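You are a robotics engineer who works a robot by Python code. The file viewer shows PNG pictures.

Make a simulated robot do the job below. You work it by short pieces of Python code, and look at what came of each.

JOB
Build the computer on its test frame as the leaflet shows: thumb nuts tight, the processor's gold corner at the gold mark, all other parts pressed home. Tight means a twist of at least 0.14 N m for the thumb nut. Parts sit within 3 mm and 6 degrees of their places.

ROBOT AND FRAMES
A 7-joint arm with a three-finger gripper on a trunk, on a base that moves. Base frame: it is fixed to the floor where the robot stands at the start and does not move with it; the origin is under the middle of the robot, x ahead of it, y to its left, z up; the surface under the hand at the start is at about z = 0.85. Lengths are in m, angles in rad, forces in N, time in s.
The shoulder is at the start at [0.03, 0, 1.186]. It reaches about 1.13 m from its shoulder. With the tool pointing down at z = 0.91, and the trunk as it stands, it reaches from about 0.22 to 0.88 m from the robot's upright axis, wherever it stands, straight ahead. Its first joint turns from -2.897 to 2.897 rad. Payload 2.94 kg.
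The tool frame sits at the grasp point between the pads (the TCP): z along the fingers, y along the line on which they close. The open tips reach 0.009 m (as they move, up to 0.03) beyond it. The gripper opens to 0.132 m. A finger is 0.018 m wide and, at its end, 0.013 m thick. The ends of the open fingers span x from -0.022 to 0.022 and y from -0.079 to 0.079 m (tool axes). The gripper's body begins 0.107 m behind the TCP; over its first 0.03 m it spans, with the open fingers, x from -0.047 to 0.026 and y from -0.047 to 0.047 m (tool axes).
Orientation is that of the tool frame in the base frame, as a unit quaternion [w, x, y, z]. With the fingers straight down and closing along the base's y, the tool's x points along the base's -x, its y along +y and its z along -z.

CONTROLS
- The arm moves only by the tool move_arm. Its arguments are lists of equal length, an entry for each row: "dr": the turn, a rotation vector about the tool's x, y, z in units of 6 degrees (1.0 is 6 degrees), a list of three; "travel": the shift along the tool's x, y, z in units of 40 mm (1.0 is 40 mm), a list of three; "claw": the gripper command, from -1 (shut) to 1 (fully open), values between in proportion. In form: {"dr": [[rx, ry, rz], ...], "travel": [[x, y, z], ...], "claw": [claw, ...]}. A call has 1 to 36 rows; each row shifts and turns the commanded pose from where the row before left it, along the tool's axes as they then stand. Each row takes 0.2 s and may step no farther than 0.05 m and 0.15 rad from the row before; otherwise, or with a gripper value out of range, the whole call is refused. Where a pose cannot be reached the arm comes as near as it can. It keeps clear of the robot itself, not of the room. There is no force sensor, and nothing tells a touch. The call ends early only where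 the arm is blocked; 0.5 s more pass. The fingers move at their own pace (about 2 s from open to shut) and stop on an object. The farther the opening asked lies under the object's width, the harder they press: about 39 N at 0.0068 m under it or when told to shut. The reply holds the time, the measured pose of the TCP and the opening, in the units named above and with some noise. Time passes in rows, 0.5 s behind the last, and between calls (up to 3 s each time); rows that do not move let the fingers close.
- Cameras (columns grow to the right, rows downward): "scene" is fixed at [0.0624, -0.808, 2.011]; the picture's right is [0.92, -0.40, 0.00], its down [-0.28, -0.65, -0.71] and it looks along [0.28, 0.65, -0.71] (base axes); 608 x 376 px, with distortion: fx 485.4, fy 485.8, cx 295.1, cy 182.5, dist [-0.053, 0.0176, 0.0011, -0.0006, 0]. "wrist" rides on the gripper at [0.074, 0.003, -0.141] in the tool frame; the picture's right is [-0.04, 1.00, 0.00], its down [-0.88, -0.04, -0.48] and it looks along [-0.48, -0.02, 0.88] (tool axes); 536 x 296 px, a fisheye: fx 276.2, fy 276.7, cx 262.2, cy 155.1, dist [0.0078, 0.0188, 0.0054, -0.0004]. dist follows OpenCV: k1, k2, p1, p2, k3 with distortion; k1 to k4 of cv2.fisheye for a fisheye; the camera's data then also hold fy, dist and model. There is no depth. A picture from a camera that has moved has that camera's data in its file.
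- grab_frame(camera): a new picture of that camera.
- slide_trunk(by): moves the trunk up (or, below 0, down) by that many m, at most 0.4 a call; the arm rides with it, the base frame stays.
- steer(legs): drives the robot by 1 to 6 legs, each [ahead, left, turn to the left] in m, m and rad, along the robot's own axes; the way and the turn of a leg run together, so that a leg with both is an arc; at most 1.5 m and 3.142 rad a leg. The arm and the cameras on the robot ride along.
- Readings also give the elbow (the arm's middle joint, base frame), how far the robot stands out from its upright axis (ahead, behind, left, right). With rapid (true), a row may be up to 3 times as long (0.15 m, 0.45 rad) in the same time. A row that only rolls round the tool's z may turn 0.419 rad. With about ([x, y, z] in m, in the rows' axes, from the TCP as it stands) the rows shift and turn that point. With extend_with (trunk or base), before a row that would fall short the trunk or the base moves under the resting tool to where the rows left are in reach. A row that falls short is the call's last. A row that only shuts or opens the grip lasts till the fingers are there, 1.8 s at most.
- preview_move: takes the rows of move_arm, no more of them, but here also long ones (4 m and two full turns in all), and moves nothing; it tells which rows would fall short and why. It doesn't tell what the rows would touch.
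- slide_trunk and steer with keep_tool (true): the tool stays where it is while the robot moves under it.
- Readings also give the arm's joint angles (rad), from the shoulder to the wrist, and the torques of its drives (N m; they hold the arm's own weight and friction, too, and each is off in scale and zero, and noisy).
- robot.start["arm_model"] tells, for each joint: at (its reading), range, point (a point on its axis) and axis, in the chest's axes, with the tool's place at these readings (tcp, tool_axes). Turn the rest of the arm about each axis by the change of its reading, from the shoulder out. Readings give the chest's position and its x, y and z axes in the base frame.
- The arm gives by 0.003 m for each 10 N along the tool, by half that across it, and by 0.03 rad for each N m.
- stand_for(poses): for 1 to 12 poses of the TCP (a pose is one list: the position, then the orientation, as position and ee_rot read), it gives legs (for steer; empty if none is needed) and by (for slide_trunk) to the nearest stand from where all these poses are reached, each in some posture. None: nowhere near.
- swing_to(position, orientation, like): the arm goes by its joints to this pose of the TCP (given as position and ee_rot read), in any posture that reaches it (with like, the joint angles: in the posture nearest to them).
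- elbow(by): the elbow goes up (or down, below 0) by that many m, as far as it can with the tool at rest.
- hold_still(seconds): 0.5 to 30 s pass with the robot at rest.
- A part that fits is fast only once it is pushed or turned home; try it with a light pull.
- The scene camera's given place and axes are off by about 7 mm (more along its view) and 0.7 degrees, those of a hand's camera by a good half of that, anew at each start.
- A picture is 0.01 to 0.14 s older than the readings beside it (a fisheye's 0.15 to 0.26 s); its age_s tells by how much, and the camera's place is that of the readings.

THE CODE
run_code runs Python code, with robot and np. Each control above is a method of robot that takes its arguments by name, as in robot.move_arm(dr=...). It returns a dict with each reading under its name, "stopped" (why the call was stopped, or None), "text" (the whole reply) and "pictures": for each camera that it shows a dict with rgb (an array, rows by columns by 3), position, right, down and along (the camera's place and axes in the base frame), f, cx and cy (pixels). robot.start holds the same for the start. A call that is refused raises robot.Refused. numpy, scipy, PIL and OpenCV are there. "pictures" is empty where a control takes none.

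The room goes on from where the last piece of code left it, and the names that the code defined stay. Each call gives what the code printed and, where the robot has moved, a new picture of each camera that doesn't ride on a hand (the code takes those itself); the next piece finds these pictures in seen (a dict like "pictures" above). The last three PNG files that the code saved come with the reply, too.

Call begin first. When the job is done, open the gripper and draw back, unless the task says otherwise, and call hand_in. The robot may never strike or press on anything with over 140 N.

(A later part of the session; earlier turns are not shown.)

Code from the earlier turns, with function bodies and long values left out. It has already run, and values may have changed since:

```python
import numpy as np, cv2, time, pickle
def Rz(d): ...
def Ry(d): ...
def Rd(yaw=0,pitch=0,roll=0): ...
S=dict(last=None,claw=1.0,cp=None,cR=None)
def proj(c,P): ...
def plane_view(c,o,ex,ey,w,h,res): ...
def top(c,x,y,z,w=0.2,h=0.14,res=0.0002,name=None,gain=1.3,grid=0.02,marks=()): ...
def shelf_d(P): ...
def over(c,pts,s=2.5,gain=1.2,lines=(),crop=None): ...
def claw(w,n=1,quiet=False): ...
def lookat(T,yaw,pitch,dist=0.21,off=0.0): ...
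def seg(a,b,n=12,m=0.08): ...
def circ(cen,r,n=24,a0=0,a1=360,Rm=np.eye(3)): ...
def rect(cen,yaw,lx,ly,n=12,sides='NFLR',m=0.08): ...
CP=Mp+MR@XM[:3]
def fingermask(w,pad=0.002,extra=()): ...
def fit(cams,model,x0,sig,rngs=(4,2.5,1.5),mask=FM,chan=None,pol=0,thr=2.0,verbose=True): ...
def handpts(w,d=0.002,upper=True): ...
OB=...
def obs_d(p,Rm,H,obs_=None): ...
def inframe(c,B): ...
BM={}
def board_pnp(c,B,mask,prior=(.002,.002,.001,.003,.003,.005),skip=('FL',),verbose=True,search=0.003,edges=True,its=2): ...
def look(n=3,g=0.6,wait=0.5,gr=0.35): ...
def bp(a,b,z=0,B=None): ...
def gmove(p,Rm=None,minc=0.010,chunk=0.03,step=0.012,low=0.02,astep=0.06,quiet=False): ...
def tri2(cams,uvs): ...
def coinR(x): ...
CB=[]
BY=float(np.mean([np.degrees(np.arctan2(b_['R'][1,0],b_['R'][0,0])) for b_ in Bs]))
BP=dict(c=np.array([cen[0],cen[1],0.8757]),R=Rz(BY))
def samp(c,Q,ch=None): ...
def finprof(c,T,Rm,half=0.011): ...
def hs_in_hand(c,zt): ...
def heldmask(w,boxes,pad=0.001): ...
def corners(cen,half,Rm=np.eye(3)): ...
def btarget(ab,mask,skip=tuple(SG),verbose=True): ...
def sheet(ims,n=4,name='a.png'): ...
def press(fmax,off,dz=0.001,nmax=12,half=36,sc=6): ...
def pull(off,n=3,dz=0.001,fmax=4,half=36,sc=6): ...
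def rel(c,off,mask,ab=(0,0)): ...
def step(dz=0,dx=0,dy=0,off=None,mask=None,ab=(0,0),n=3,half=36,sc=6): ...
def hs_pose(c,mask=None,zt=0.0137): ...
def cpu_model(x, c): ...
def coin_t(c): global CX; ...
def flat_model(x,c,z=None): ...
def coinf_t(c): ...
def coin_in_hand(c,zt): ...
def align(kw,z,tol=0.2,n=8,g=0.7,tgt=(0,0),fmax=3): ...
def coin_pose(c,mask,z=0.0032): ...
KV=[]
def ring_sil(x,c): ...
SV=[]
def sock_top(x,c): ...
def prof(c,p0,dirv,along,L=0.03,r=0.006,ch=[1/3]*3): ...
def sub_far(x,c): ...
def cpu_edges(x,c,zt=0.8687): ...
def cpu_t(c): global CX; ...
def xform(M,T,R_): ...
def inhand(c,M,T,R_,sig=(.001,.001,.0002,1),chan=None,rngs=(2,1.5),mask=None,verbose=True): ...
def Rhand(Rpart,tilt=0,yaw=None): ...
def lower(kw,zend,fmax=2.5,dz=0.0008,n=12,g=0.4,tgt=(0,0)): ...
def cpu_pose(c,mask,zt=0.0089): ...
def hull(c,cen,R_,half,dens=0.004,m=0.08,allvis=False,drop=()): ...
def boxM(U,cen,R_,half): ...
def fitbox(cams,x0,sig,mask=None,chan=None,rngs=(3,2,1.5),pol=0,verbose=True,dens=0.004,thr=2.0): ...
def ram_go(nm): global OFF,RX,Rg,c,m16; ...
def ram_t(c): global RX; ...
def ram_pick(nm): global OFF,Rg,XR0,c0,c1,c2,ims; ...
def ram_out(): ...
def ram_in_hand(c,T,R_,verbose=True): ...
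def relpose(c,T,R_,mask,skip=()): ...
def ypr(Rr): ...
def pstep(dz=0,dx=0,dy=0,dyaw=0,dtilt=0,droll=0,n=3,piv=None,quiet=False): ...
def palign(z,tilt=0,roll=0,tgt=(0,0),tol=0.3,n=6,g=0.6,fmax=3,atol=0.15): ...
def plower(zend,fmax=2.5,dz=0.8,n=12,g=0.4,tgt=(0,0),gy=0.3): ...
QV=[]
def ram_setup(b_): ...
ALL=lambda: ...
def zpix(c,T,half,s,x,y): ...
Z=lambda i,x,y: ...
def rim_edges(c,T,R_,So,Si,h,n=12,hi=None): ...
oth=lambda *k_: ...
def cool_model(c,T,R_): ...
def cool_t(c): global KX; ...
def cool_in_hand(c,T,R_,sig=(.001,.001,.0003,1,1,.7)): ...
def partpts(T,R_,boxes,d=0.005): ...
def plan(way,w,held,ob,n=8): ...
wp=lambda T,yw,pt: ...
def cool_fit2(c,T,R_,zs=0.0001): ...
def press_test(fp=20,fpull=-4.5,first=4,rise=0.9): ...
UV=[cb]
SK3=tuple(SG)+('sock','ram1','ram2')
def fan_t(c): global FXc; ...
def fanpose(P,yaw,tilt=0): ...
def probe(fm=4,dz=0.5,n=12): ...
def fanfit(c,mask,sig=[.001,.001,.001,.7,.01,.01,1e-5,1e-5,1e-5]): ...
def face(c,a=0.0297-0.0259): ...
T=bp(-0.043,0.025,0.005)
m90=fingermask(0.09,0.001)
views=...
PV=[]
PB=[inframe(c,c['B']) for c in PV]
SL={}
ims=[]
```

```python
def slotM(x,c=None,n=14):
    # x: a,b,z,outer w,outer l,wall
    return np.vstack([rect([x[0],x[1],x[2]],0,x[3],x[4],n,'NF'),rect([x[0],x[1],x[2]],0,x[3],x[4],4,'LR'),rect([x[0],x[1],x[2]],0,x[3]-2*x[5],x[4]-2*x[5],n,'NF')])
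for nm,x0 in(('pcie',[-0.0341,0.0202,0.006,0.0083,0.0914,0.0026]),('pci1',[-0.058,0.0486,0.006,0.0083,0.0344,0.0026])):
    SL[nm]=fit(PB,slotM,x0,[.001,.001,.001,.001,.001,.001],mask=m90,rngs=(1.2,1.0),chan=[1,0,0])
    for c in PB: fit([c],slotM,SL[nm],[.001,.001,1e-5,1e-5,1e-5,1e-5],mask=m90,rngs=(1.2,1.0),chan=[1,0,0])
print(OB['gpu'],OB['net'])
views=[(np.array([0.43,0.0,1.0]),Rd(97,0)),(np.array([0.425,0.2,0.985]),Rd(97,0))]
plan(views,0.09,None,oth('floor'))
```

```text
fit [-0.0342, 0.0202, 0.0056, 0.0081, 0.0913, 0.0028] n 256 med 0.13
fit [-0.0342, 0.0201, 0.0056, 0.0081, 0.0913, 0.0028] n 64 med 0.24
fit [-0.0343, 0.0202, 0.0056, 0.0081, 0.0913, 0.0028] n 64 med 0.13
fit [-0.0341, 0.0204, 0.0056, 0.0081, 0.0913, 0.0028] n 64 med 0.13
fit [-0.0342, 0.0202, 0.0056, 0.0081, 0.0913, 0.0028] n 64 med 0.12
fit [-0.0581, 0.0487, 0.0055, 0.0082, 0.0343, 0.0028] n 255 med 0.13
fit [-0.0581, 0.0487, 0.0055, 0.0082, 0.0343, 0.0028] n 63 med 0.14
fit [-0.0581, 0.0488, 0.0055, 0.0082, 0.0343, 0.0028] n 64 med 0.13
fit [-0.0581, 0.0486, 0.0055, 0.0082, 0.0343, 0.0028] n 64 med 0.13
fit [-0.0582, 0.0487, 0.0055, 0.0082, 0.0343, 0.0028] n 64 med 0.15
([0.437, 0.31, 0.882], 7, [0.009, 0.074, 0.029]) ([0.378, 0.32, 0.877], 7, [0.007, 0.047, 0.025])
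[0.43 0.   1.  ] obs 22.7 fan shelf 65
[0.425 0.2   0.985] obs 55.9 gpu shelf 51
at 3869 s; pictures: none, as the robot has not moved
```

```python
gmove(S['cp']+[-0.01,0.01,0.025])
for p,Rm in views: gmove(p,Rm,astep=0.1)
GV=[look(5)]
vs=[(np.array([0.432,0.27,0.972]),Rd(97,0)),(np.array([0.41,0.28,0.975]),Rd(52,10)),(np.array([0.41,0.30,0.975]),Rd(7,15))]
plan(vs,0.09,None,oth('floor'))
for p,Rm in vs: gmove(p,Rm,astep=0.1);GV.append(look(5))
sheet([over(c,[],1.75,1.5) for c in GV],2)
```

```text
gmove min clear 0.072   q [0.222, -0.304, 1.108, 0.878, 0.003, 1.454, -1.955] elbow [0.029, -0.0274, 1.2786] chest z 0.9405 shelf clear 0.072
gmove min clear 0.070   q [0.0, -0.368, 1.11, 0.955, 0.0, 1.443, -1.696] elbow [0.0135, -0.0016, 1.2827] chest z 0.9354 shelf clear 0.070
gmove min clear 0.051   q [-0.372, -0.258, 1.068, 0.916, 0.0, 1.412, -1.326] elbow [0.0342, 0.047, 1.2771] chest z 0.9397 shelf clear 0.051
[0.432 0.27  0.972] obs 44.5 gpu shelf 36
[0.41  0.28  0.975] obs 37.8 gpu shelf 36
[0.41  0.3   0.975] obs 37.8 gpu shelf 89
gmove min clear 0.036   q [-0.48, -0.136, 1.021, 0.843, 0.0, 1.412, -1.216] elbow [0.06, 0.0786, 1.2704] chest z 0.935 shelf clear 0.036
gmove min clear 0.045   q [-0.473, -0.337, 1.112, 0.979, 0.079, 1.222, -0.449] elbow [0.0107, 0.051, 1.2763] chest z 0.9326 shelf clear 0.089
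gmove min clear 0.101   q [-0.597, -0.368, 1.117, 1.019, -0.131, 1.141, 0.517] elbow [-0.004, 0.0559, 1.2784] chest z 0.9327 shelf clear 0.126
at 3896 s; pictures: scene, a.png
```

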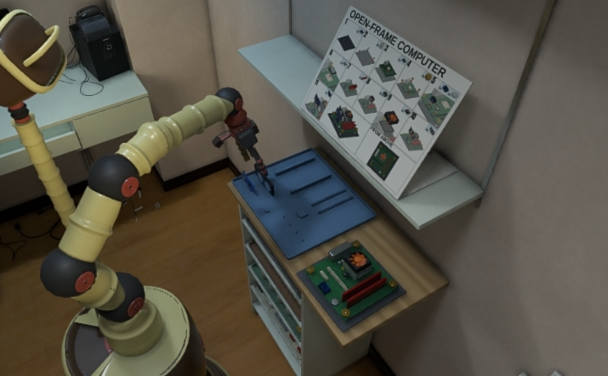

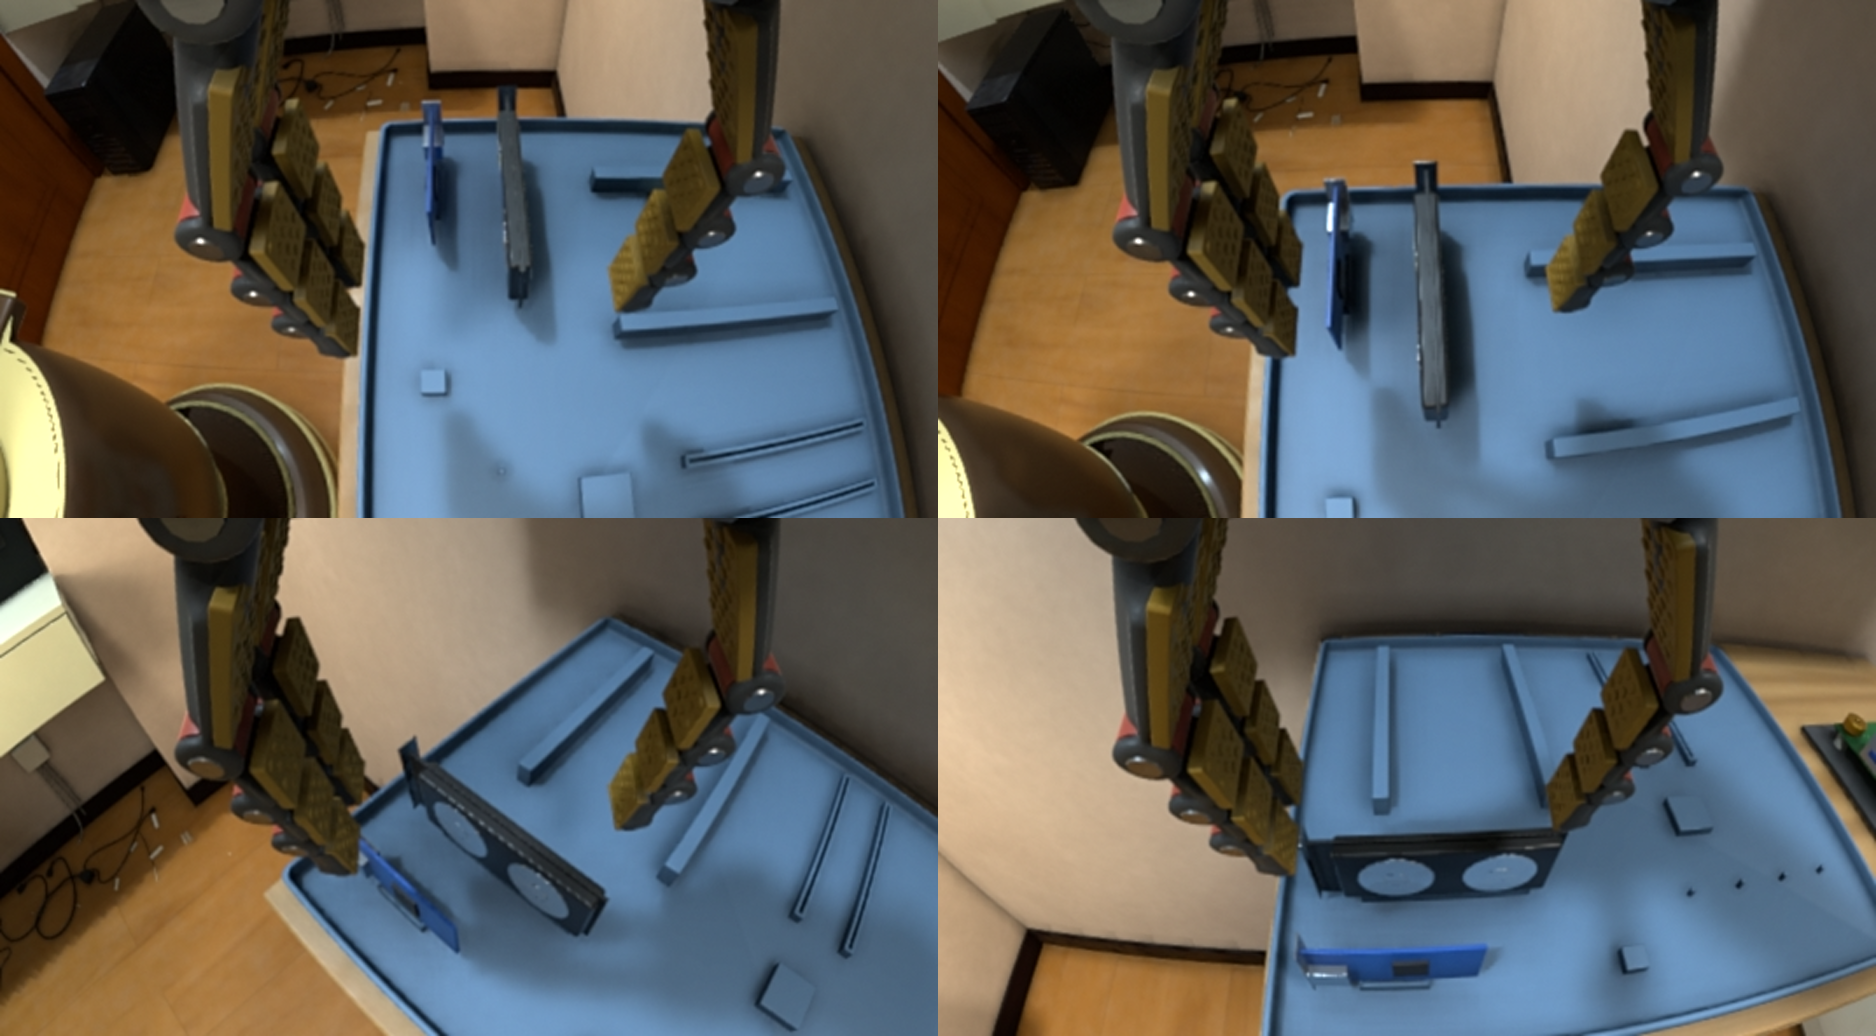

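```python
claw(0.12);m120=fingermask(0.12,0.001)
vs=[(np.array([0.40,0.30,0.965]),Rd(7,35)),(np.array([0.385,0.30,0.945]),Rd(7,50)),(np.array([0.40,0.31,0.98]),Rd(-38,20)),(np.array([0.41,0.33,0.972]),Rd(-83,5))]
plan(vs,0.12,None,oth('floor'))
for p,Rm in vs: gmove(p,Rm,astep=0.1);GV.append(look(5))
sheet([over(c,[],1.75,1.5) for c in GV[4:]],2)
```

```text
claw 0.1200 t=3897 p [0.409  0.3005 0.9762] open 0.12  err mm [-0.5  0.3  1. ] deg [-0.17  0.02 -0.06] 
[0.4   0.3   0.965] obs 38.6 net shelf 124
[0.385 0.3   0.945] obs 16.9 net shelf 219
[0.4  0.31 0.98] obs 16.9 net shelf 128
[0.41  0.33  0.972] obs 47.9 gpu shelf 51
gmove min clear 0.150   q [-0.695, -0.682, 1.328, 1.201, -0.447, 0.812, 0.808] elbow [-0.0701, 0.0178, 1.2614] chest z 0.9334 shelf clear 0.219
gmove min clear 0.237   q [-0.794, -0.915, 1.52, 1.342, -0.908, 0.656, 1.264] elbow [-0.1009, -0.01, 1.232] chest z 0.9358 shelf clear 0.296
gmove min clear 0.128   q [-0.719, -0.279, 1.164, 0.883, -0.353, 1.316, 1.463] elbow [0.0117, 0.092, 1.2754] chest z 0.9517 shelf clear 0.128
gmove min clear 0.051   q [-0.618, -0.08, 1.049, 0.745, -0.077, 1.463, 2.08] elbow [0.0662, 0.1131, 1.2597] chest z 0.9462 shelf clear 0.051
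at 3918 s; pictures: scene, a.png
```

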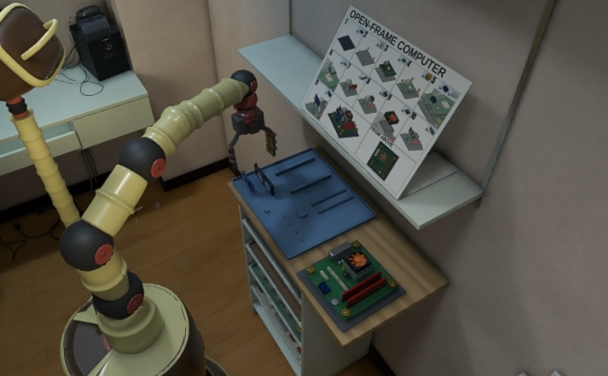

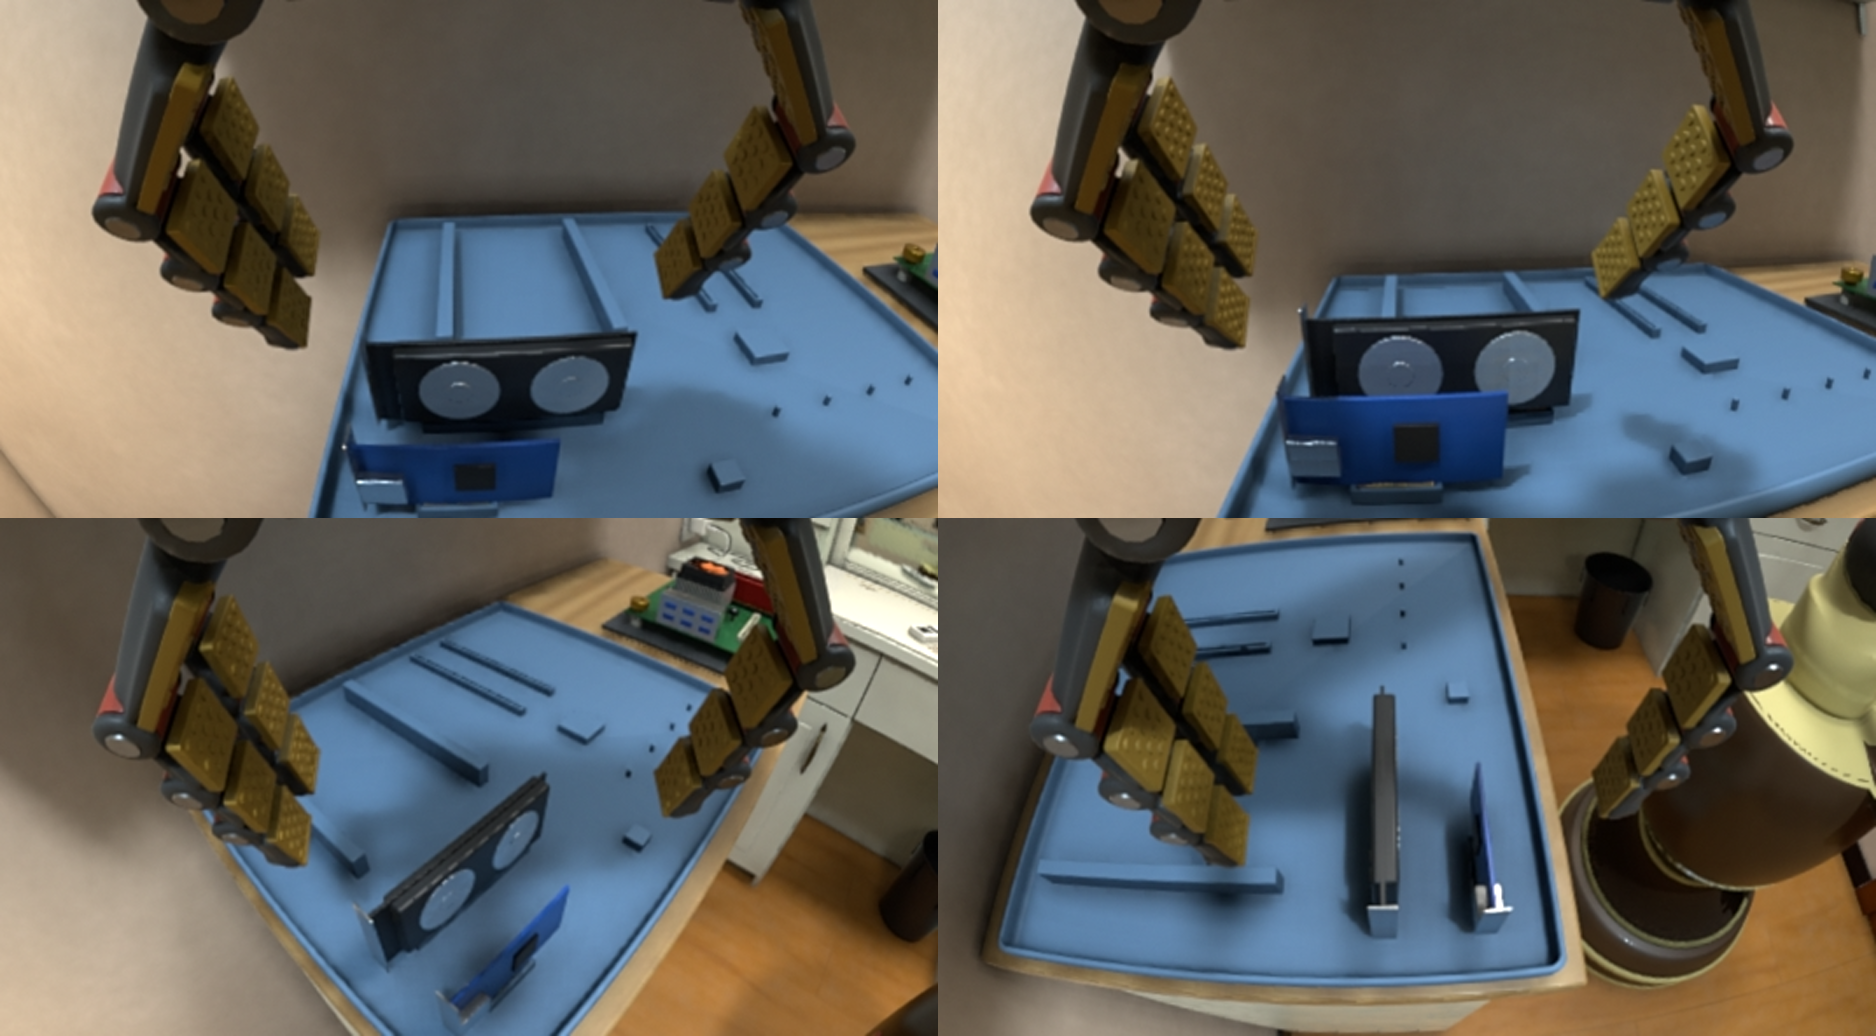

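```python
GP=np.array([0.431,0.298,0.885])
def crop(c,P,w,h,s,gain=2.2,**k):
    u=np.array([535,295])-proj(c,np.array(P));x0=int(np.clip(u[0]-w//2,0,536-w));y0=int(np.clip(u[1]-h//2,0,296-h));return over(c,k.get('pts',[]),s,gain,k.get('lines',()),crop=(x0,y0,x0+w,y0+h))
sheet([crop(GV[i],GP,100,180,6,2.2) for i in(0,1,7)],3,'a.png')
sheet([crop(GV[i],GP+[-0.01,0,0],190,100,5,2.6) for i in(3,4,5,2)],2,'b.png')
```

```text
at 3918 s; pictures: a.png, b.png
```

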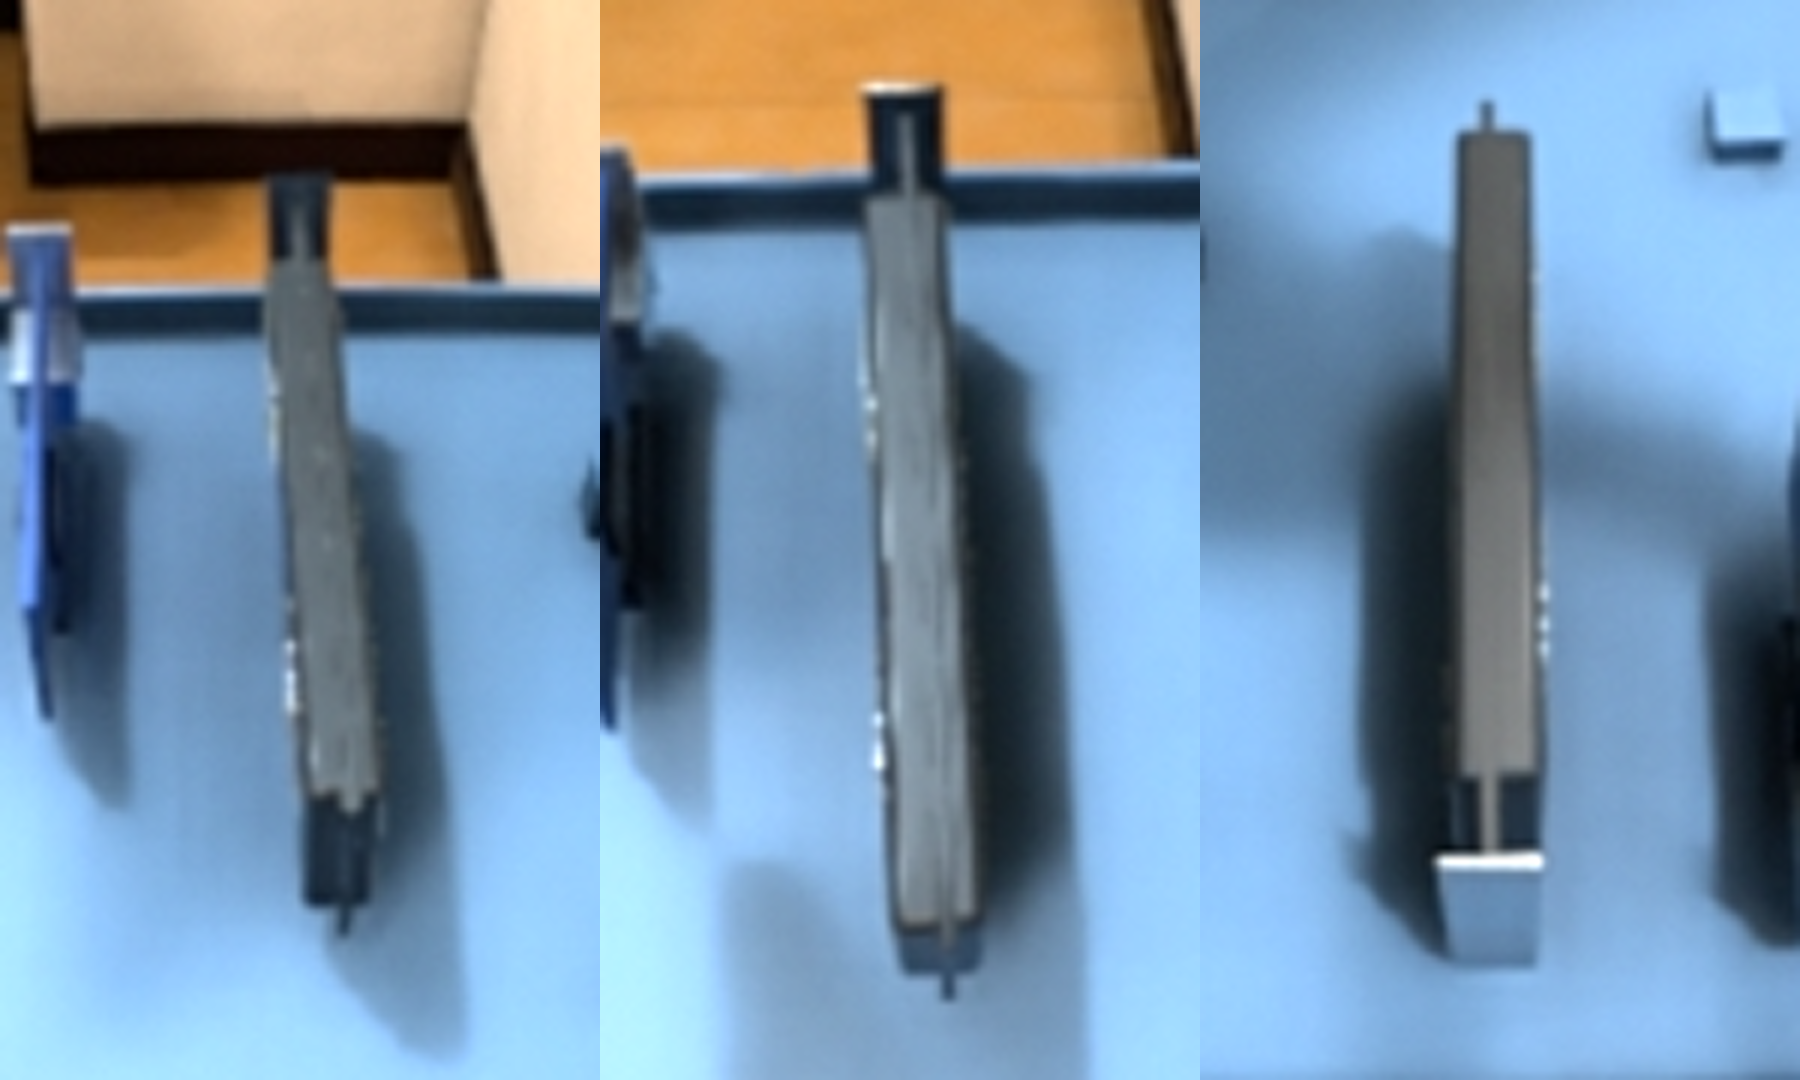

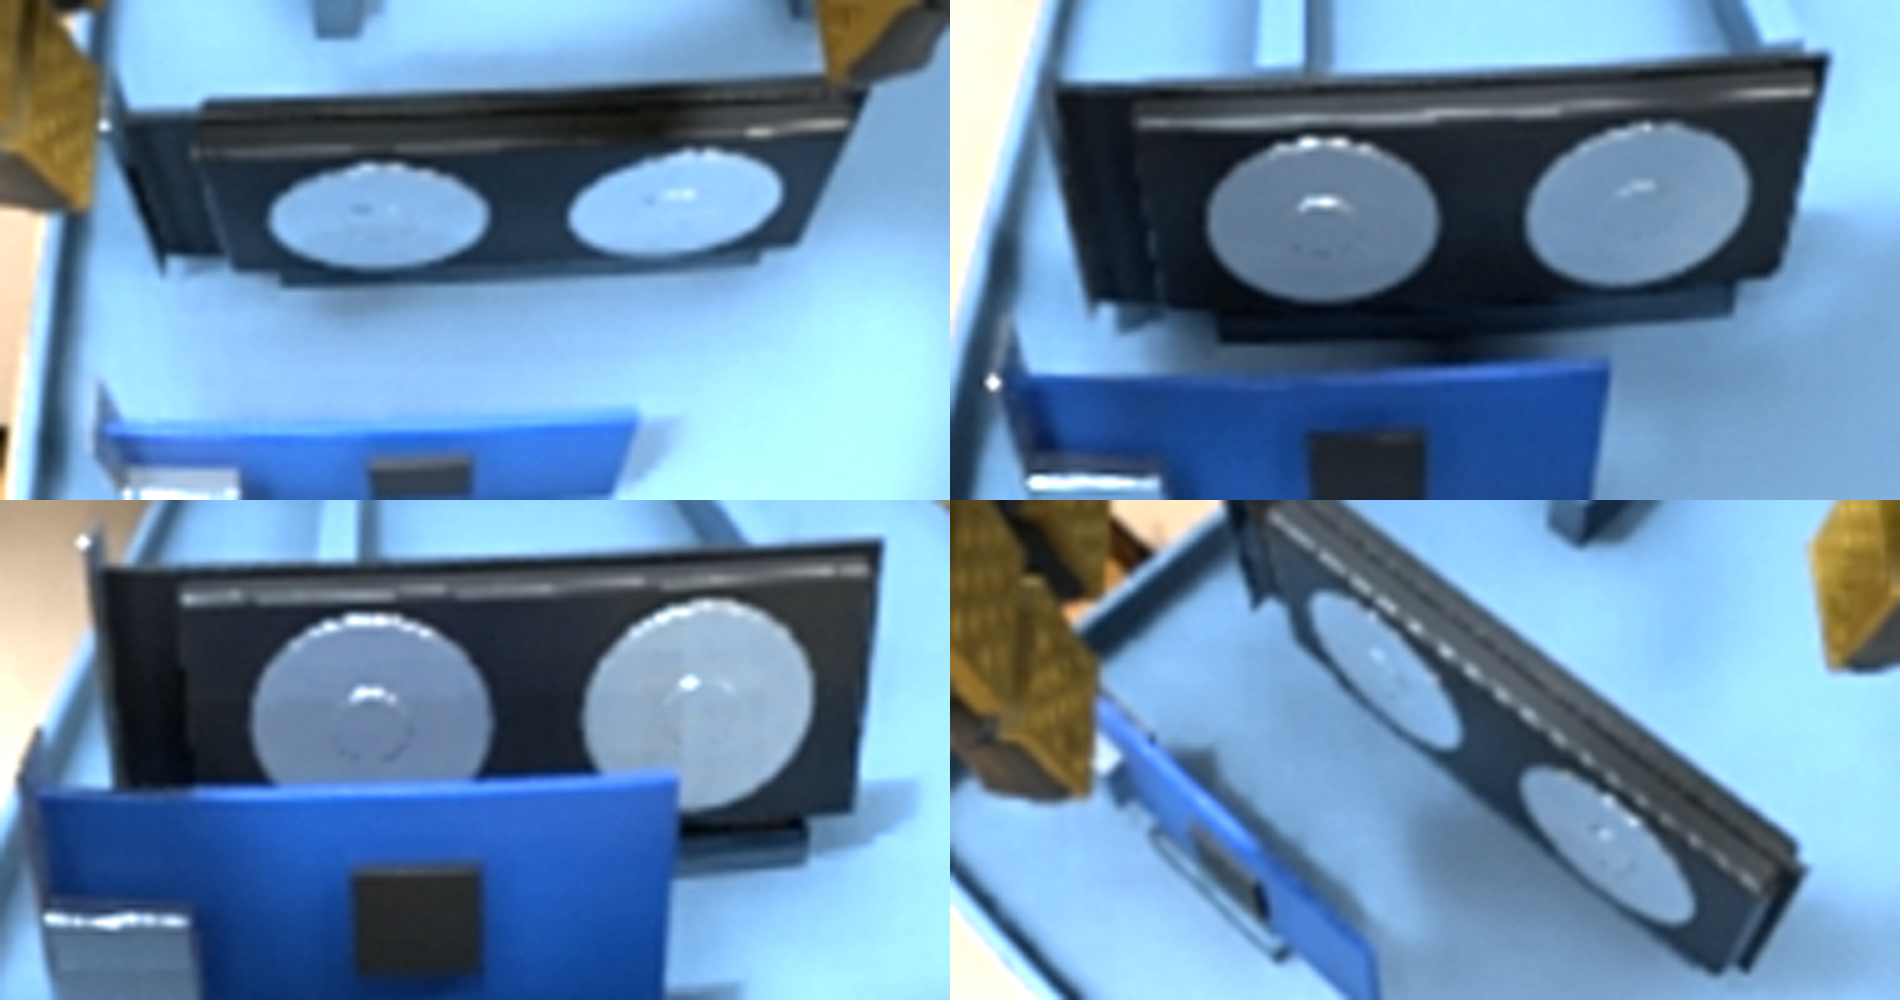

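```python
def cpx(c,P,w,h,s,u,v):
    q=np.array([535,295])-proj(c,np.array(P));x0=int(np.clip(q[0]-w//2,0,536-w));y0=int(np.clip(q[1]-h//2,0,296-h))
    return np.array([535,295])-(np.array([(u+.5)/s-.5+x0,(v+.5)/s-.5+y0]))
A=lambda i,u,v:(GV[i],cpx(GV[i],GP,100,180,6,u,v));Bq=lambda i,u,v:(GV[i],cpx(GV[i],GP+[-0.01,0,0],190,100,5,u,v))
def T3(*o): 
    X,e=tri2([a for a,b in o],[b for a,b in o]);print(X.round(4),e);return X
tr=T3(A(7,287,103),Bq(4,878,55),Bq(5,882,41),A(0,352,810),Bq(2,856,367))
tl=T3(A(1,305,115),Bq(4,112,92),Bq(5,105,70),Bq(3,132,120))
br=T3(A(1,350,1000),A(0,345,937),Bq(2,798,470),Bq(5,853,310))
d=tl-tr;GY=np.degrees(np.arctan2(d[1],d[0]))-90;print(GY,np.linalg.norm(d))
GF=dict(c=np.array([*((tl+tr)/2)[:2],0.8537]),R=Rz(GY))
def side(c,x=0,yc=0,zc=0.032,w=0.15,h=0.075,res=0.00016,gain=2.6,lines=()):
    a=np.clip(plane_view(c,[x,yc,zc],[0,-1,0],[0,0,-1],w,h,res)*gain,0,255).astype(np.uint8).copy();H,W_=a.shape[:2]
    px=lambda Y,Z:((W_-1)/2-(Y-yc)/res,(H-1)/2-(Z-zc)/res)
    for Z in np.arange(np.ceil((zc-h/2)/.01),np.floor((zc+h/2)/.01)+1)*.01:
        v=int(round(px(0,Z)[1]));cv2.line(a,(0,v),(10,v),(255,255,0),1);cv2.putText(a,'%.0f'%(Z*1e3),(12,v+4),0,0.4,(255,255,0),1)
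    for Y in np.arange(np.ceil((yc-w/2)/.01),np.floor((yc+w/2)/.01)+1)*.01:
        u=int(round(px(Y,0)[0]));cv2.line(a,(u,H-10),(u,H),(255,255,0),1);cv2.putText(a,'%.0f'%(Y*1e3),(u-10,H-13),0,0.4,(255,255,0),1)
    for L in lines: cv2.polylines(a,[(np.array([px(*p) for p in L])*16).astype(np.int32)],False,(255,0,255),1,cv2.LINE_AA,4)
    return a
GB=[inframe(c,GF) for c in GV]
sheet([side(GB[i],x) for i in(4,5,6) for x in(-0.0008,-0.0045)],2)
```

```text
[0.4402 0.2364 0.9111] [0.92, 0.94, 0.25, 0.9, 1.53]
[0.4255 0.3538 0.911 ] [1.47, 0.75, 0.37, 1.33]
[0.443  0.2363 0.8615] [0.43, 0.44, 0.44, 0.49]
7.14847884704578 0.11839892108888214
at 3918 s; pictures: a.png
```

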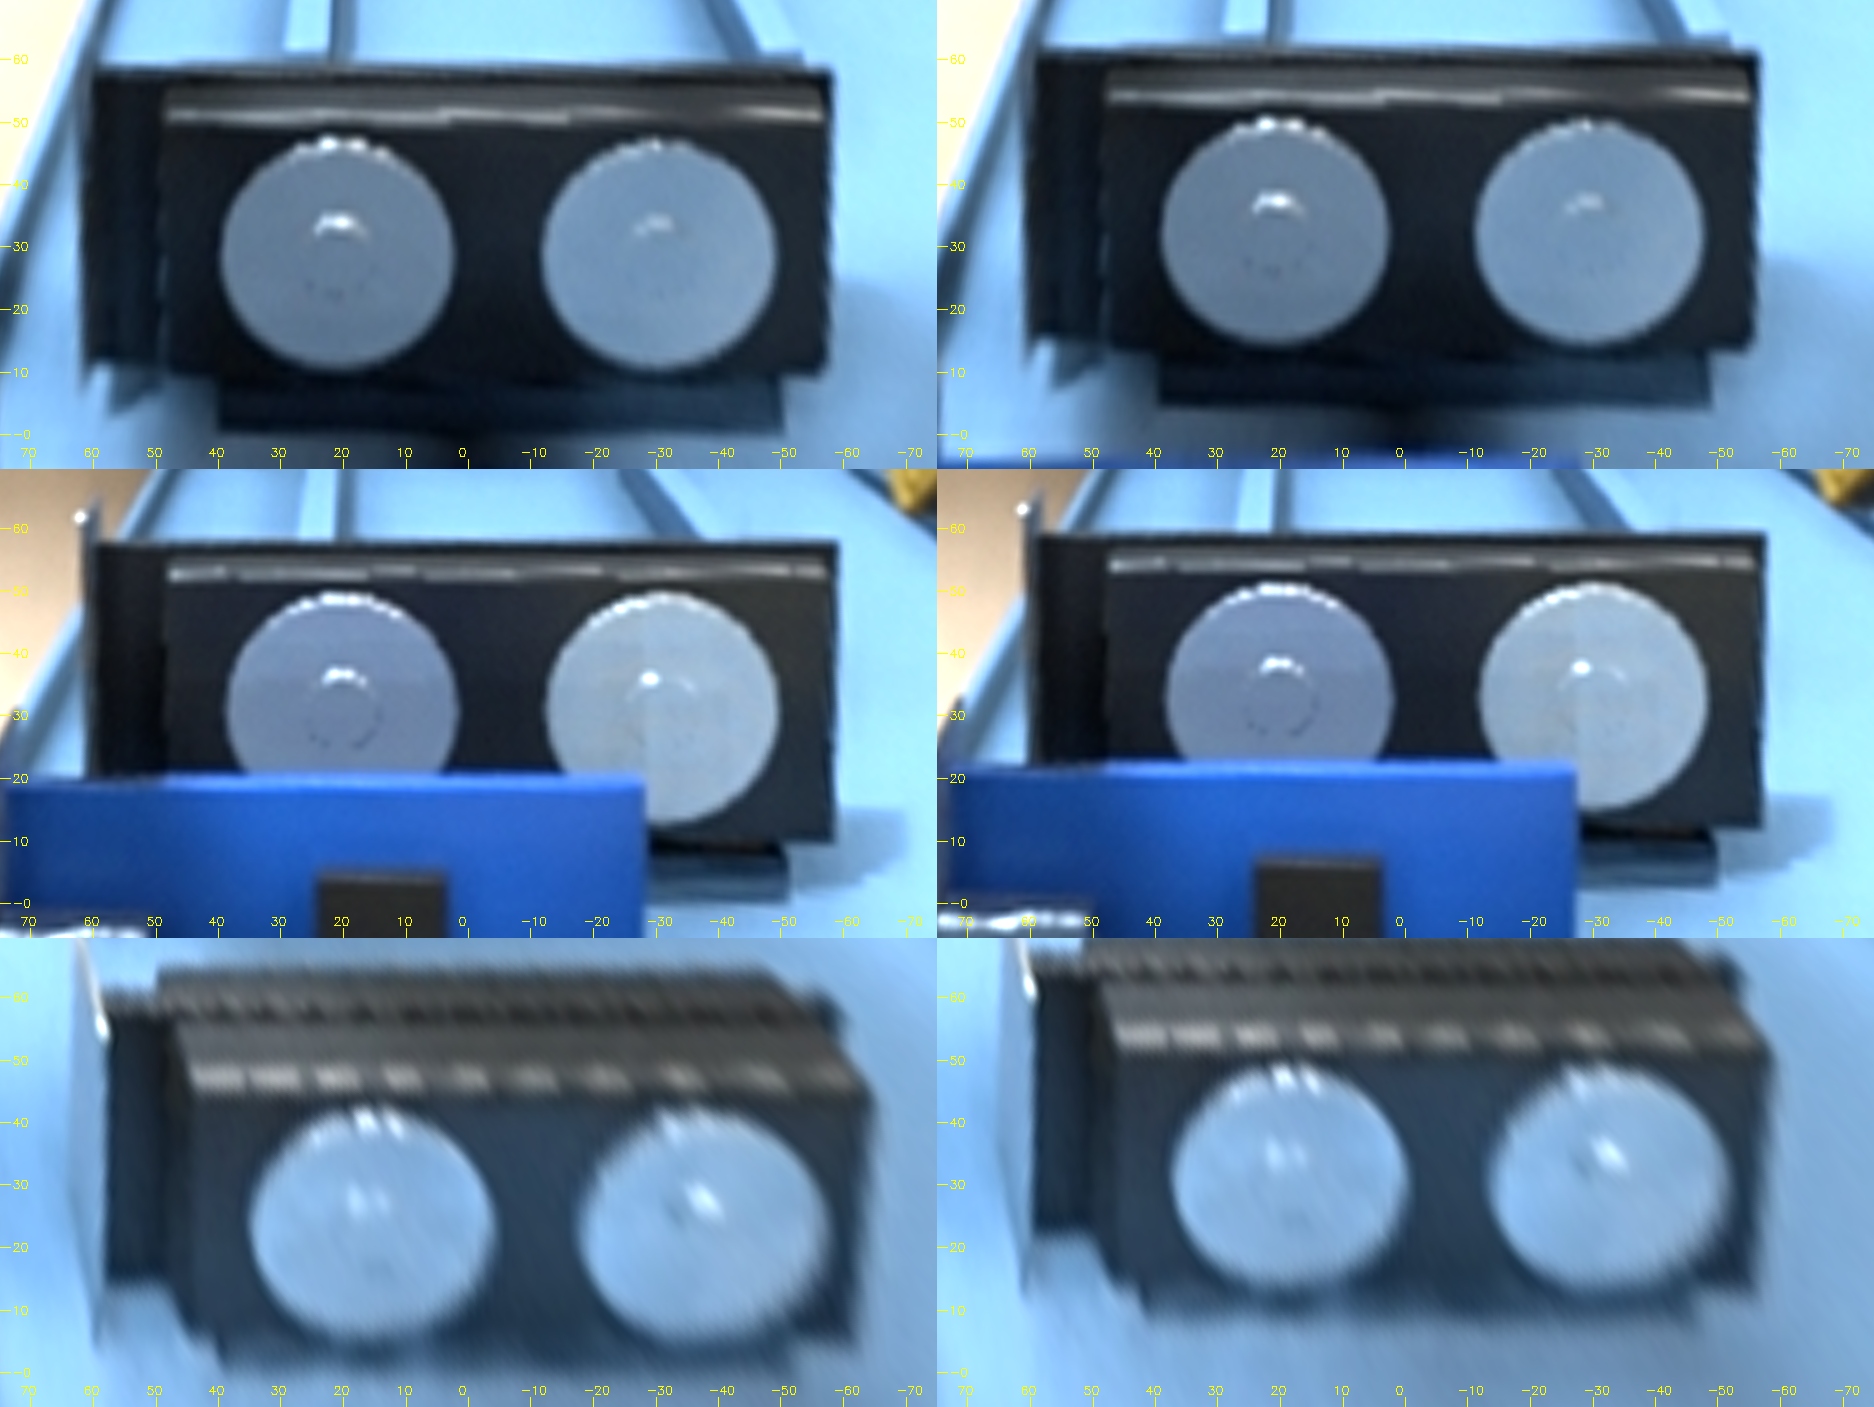

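```python
gmove([0.39,0.30,0.99],Rd(-38,20),astep=0.1)
gmove([0.37,0.28,0.975],Rd(7,45),astep=0.1)
def camat(C,T_):
    d=np.array(T_)-C;yaw=np.degrees(np.arctan2(d[1],d[0]));return yaw,np.degrees(np.arctan2(np.hypot(d[0],d[1]),-d[2]))
vs=[(np.array([0.335,0.235,0.925]),Rd(15,62)),(np.array([0.315,0.31,0.925]),Rd(7,62))]
for p,Rm in vs:
    C=p+Rm@CP;print('cam',C.round(3),camat(C,[0.44,0.25,0.861]),camat(C,[0.38,0.315,0.861]),'wrist',(p-Rm[:,2]*0.268).round(3))
plan(vs,0.12,None,oth('floor','table'))
```

```text
gmove min clear 0.064   q [-0.716, -0.307, 1.117, 0.942, -0.353, 1.33, 1.457] elbow [0.0015, 0.0798, 1.2761] chest z 0.9398 shelf clear 0.139
gmove min clear 0.164   q [-0.754, -0.871, 1.342, 1.433, -0.717, 0.689, 1.07] elbow [-0.1145, -0.023, 1.2652] chest z 0.9353 shelf clear 0.289
cam [0.189 0.203 0.931] (np.float64(10.662664684997297), np.float64(74.77200590202543)) (np.float64(30.437954392677888), np.float64(72.57708603181966)) wrist [0.106 0.174 1.051]
cam [0.166 0.298 0.931] (np.float64(-10.006862400969789), np.float64(75.97283314518157)) (np.float64(4.440026092410322), np.float64(72.05814969696976)) wrist [0.08  0.281 1.051]
[0.335 0.235 0.925] obs 38.5 net shelf 288
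[0.315 0.31  0.925] obs 42.5 rimN shelf 398
at 3929 s; pictures: scene
```

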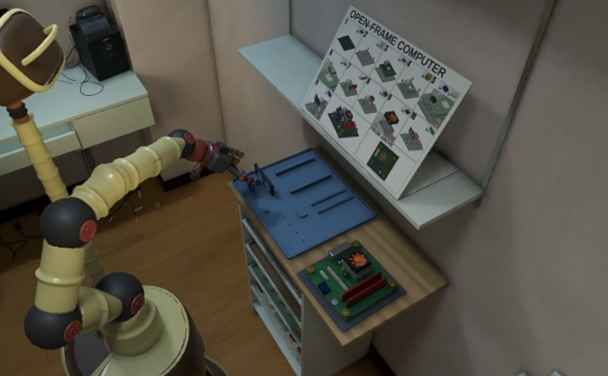

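```python
vs=[(np.array([0.345,0.225,0.915]),Rd(15,56)),(np.array([0.32,0.31,0.915]),Rd(7,56))]
for p,Rm in vs:
    C=p+Rm@CP;print('cam',C.round(3),camat(C,[0.44,0.25,0.861]),camat(C,[0.38,0.315,0.861]),'wrist',(p-Rm[:,2]*0.268).round(3))
plan([(np.array([0.33,0.24,0.96]),Rd(15,56))]+vs,0.12,None,oth('floor','table'))
gmove([0.33,0.24,0.96],Rd(15,56))
for p,Rm in vs: gmove(p,Rm,astep=0.1);GV.append(look(8))
sheet([over(c,[],5,2.2,crop=(100,170,436,296)) for c in GV[8:]],1)
```

```text
cam [0.2   0.193 0.936] (np.float64(13.354660254008135), np.float64(73.0401336111991)) (np.float64(34.15008210099323), np.float64(70.9147190674746)) wrist [0.13  0.167 1.065]
cam [0.172 0.299 0.936] (np.float64(-10.275926880651534), np.float64(74.56391019602977)) (np.float64(4.52927107065437), np.float64(70.17367377071166)) wrist [0.099 0.283 1.065]
[0.33 0.24 0.96] obs 48.5 net shelf 288
[0.345 0.225 0.915] obs 30.8 rimN shelf 371
[0.32  0.31  0.915] obs 30.8 rimN shelf 372
gmove min clear 0.310   q [-0.728, -1.246, 1.443, 1.742, -0.977, 0.468, 1.197] elbow [-0.1857, -0.0846, 1.2199] chest z 0.9372 shelf clear 0.372
gmove min clear 0.370   q [-0.649, -1.255, 1.55, 1.765, -1.171, 0.349, 1.374] elbow [-0.1772, -0.0638, 1.2233] chest z 0.9519 shelf clear 0.370
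gmove min clear 0.375   q [-0.977, -1.11, 1.677, 1.503, -1.215, 0.723, 1.677] elbow [-0.1147, -0.0367, 1.2281] chest z 0.9621 shelf clear 0.388
at 3941 s; pictures: scene, a.png
```

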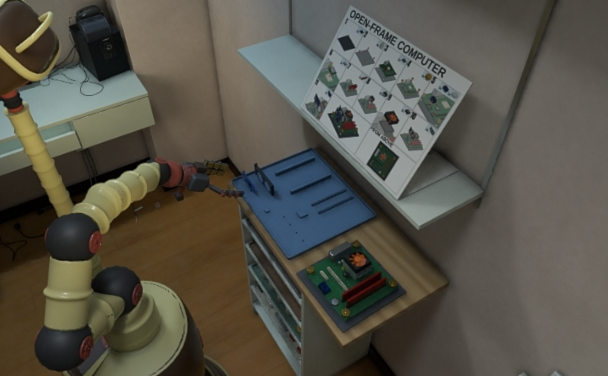

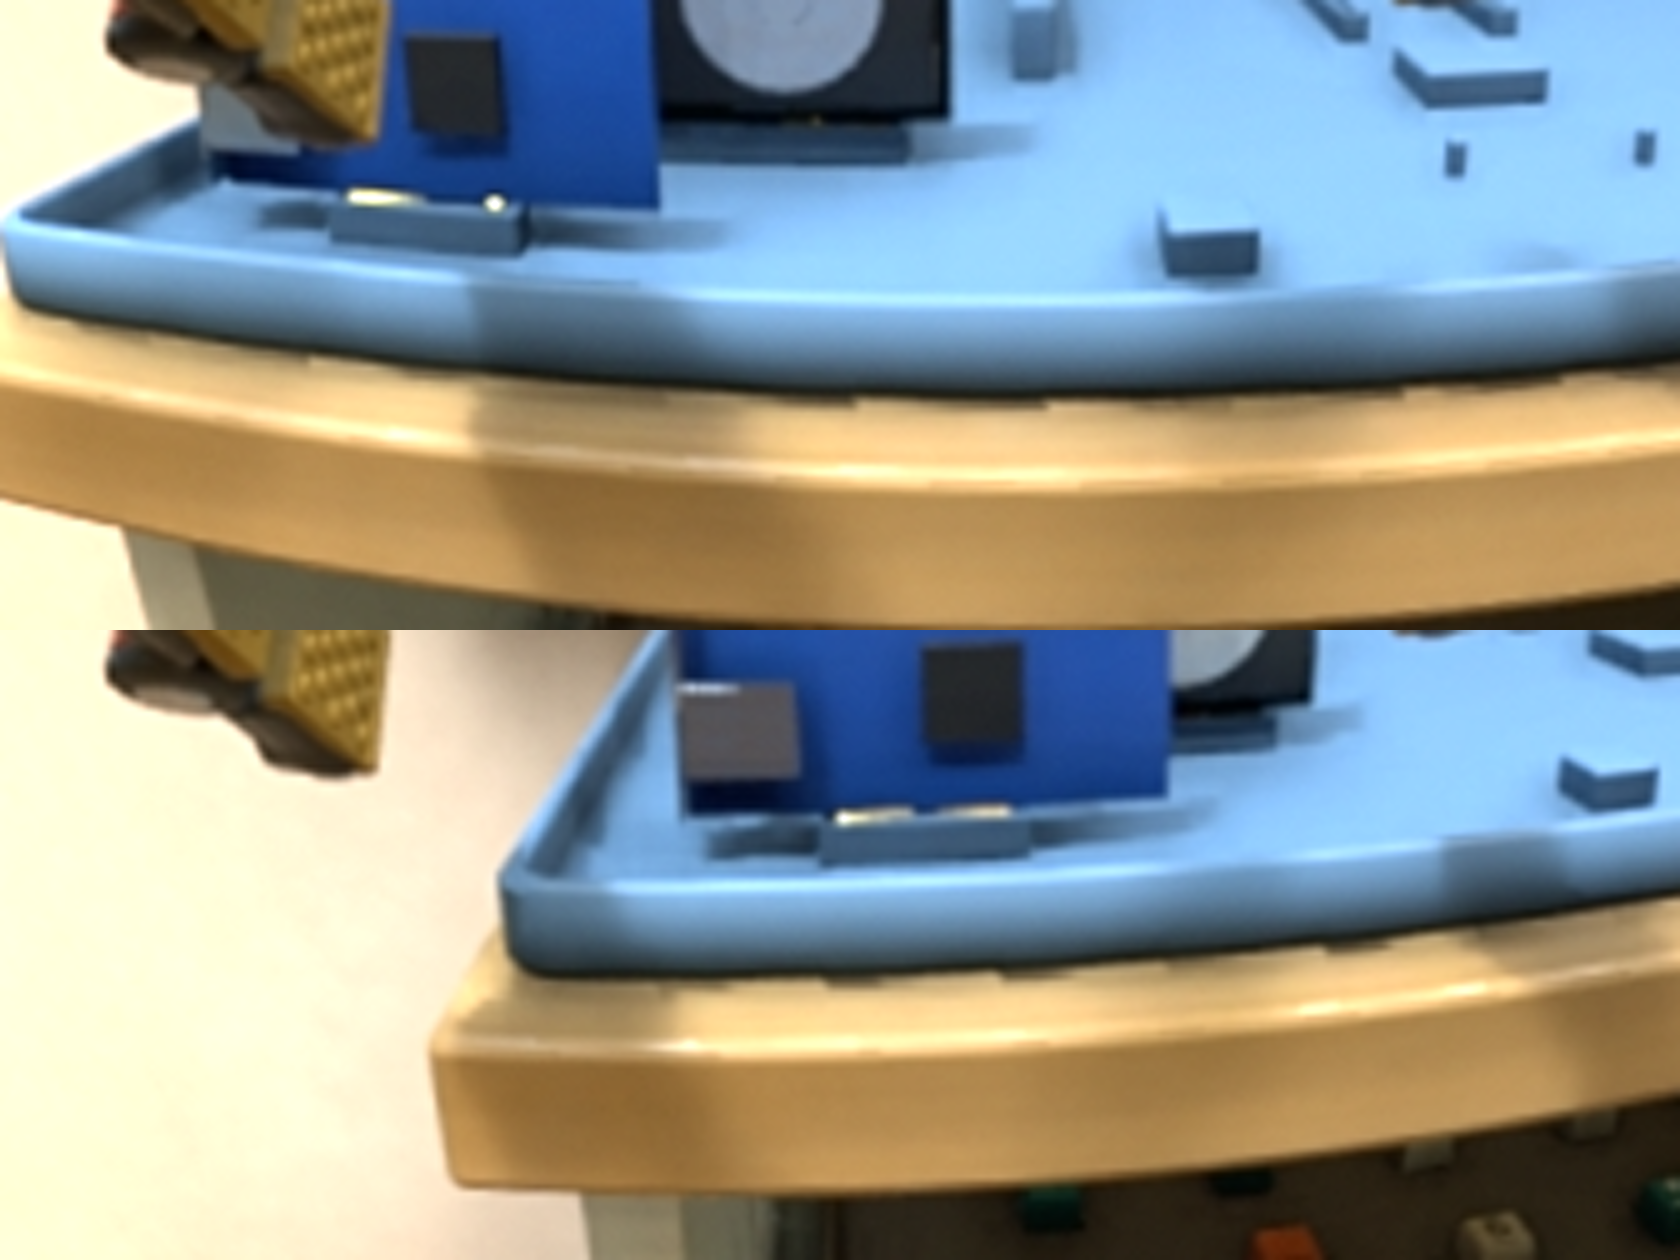

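```python
gmove([0.33,0.29,0.975],Rd(7,50));gmove([0.40,0.28,0.99],Rd(7,15),astep=0.1)
GB=[inframe(c,GF) for c in GV]
GM_=[m90]*4+[m120]*6
# card frame: origin under the PCB's middle at the tongue's bottom; lean about y
def cardR(x): return Rz(x[3])@Ry(x[4])
def disc(xd,y,z,r,n=24):
    t=np.linspace(0,2*np.pi,n,endpoint=False);return np.c_[np.full(n,xd),y+r*np.cos(t),z+r*np.sin(t),0*t,-np.sin(t),np.cos(t)]
print(seg([0,0,0],[0,0.01,0],2,0.1), circ([0,0,0],0.01,4) if True else '')
sheet([side(GB[i],x) for i in(8,9) for x in(0.002,-0.002)],2)
```

```text
gmove min clear 0.345   q [-0.883, -1.03, 1.459, 1.518, -0.935, 0.712, 1.344] elbow [-0.1282, -0.0467, 1.26] chest z 0.9607 shelf clear 0.345
gmove min clear 0.137   q [-0.569, -0.445, 1.159, 1.042, -0.12, 1.145, 0.48] elbow [-0.0208, 0.0423, 1.2845] chest z 0.9439 shelf clear 0.137
[[0.    0.001 0.    0.    1.    0.   ]
 [0.    0.009 0.    0.    1.    0.   ]] [[ 0.01  0.    0.    0.    1.    0.  ]
 [ 0.    0.01  0.   -1.    0.    0.  ]
 [-0.01  0.    0.   -0.   -1.    0.  ]
 [-0.   -0.01  0.    1.   -0.    0.  ]]
at 3950 s; pictures: scene, a.png
```

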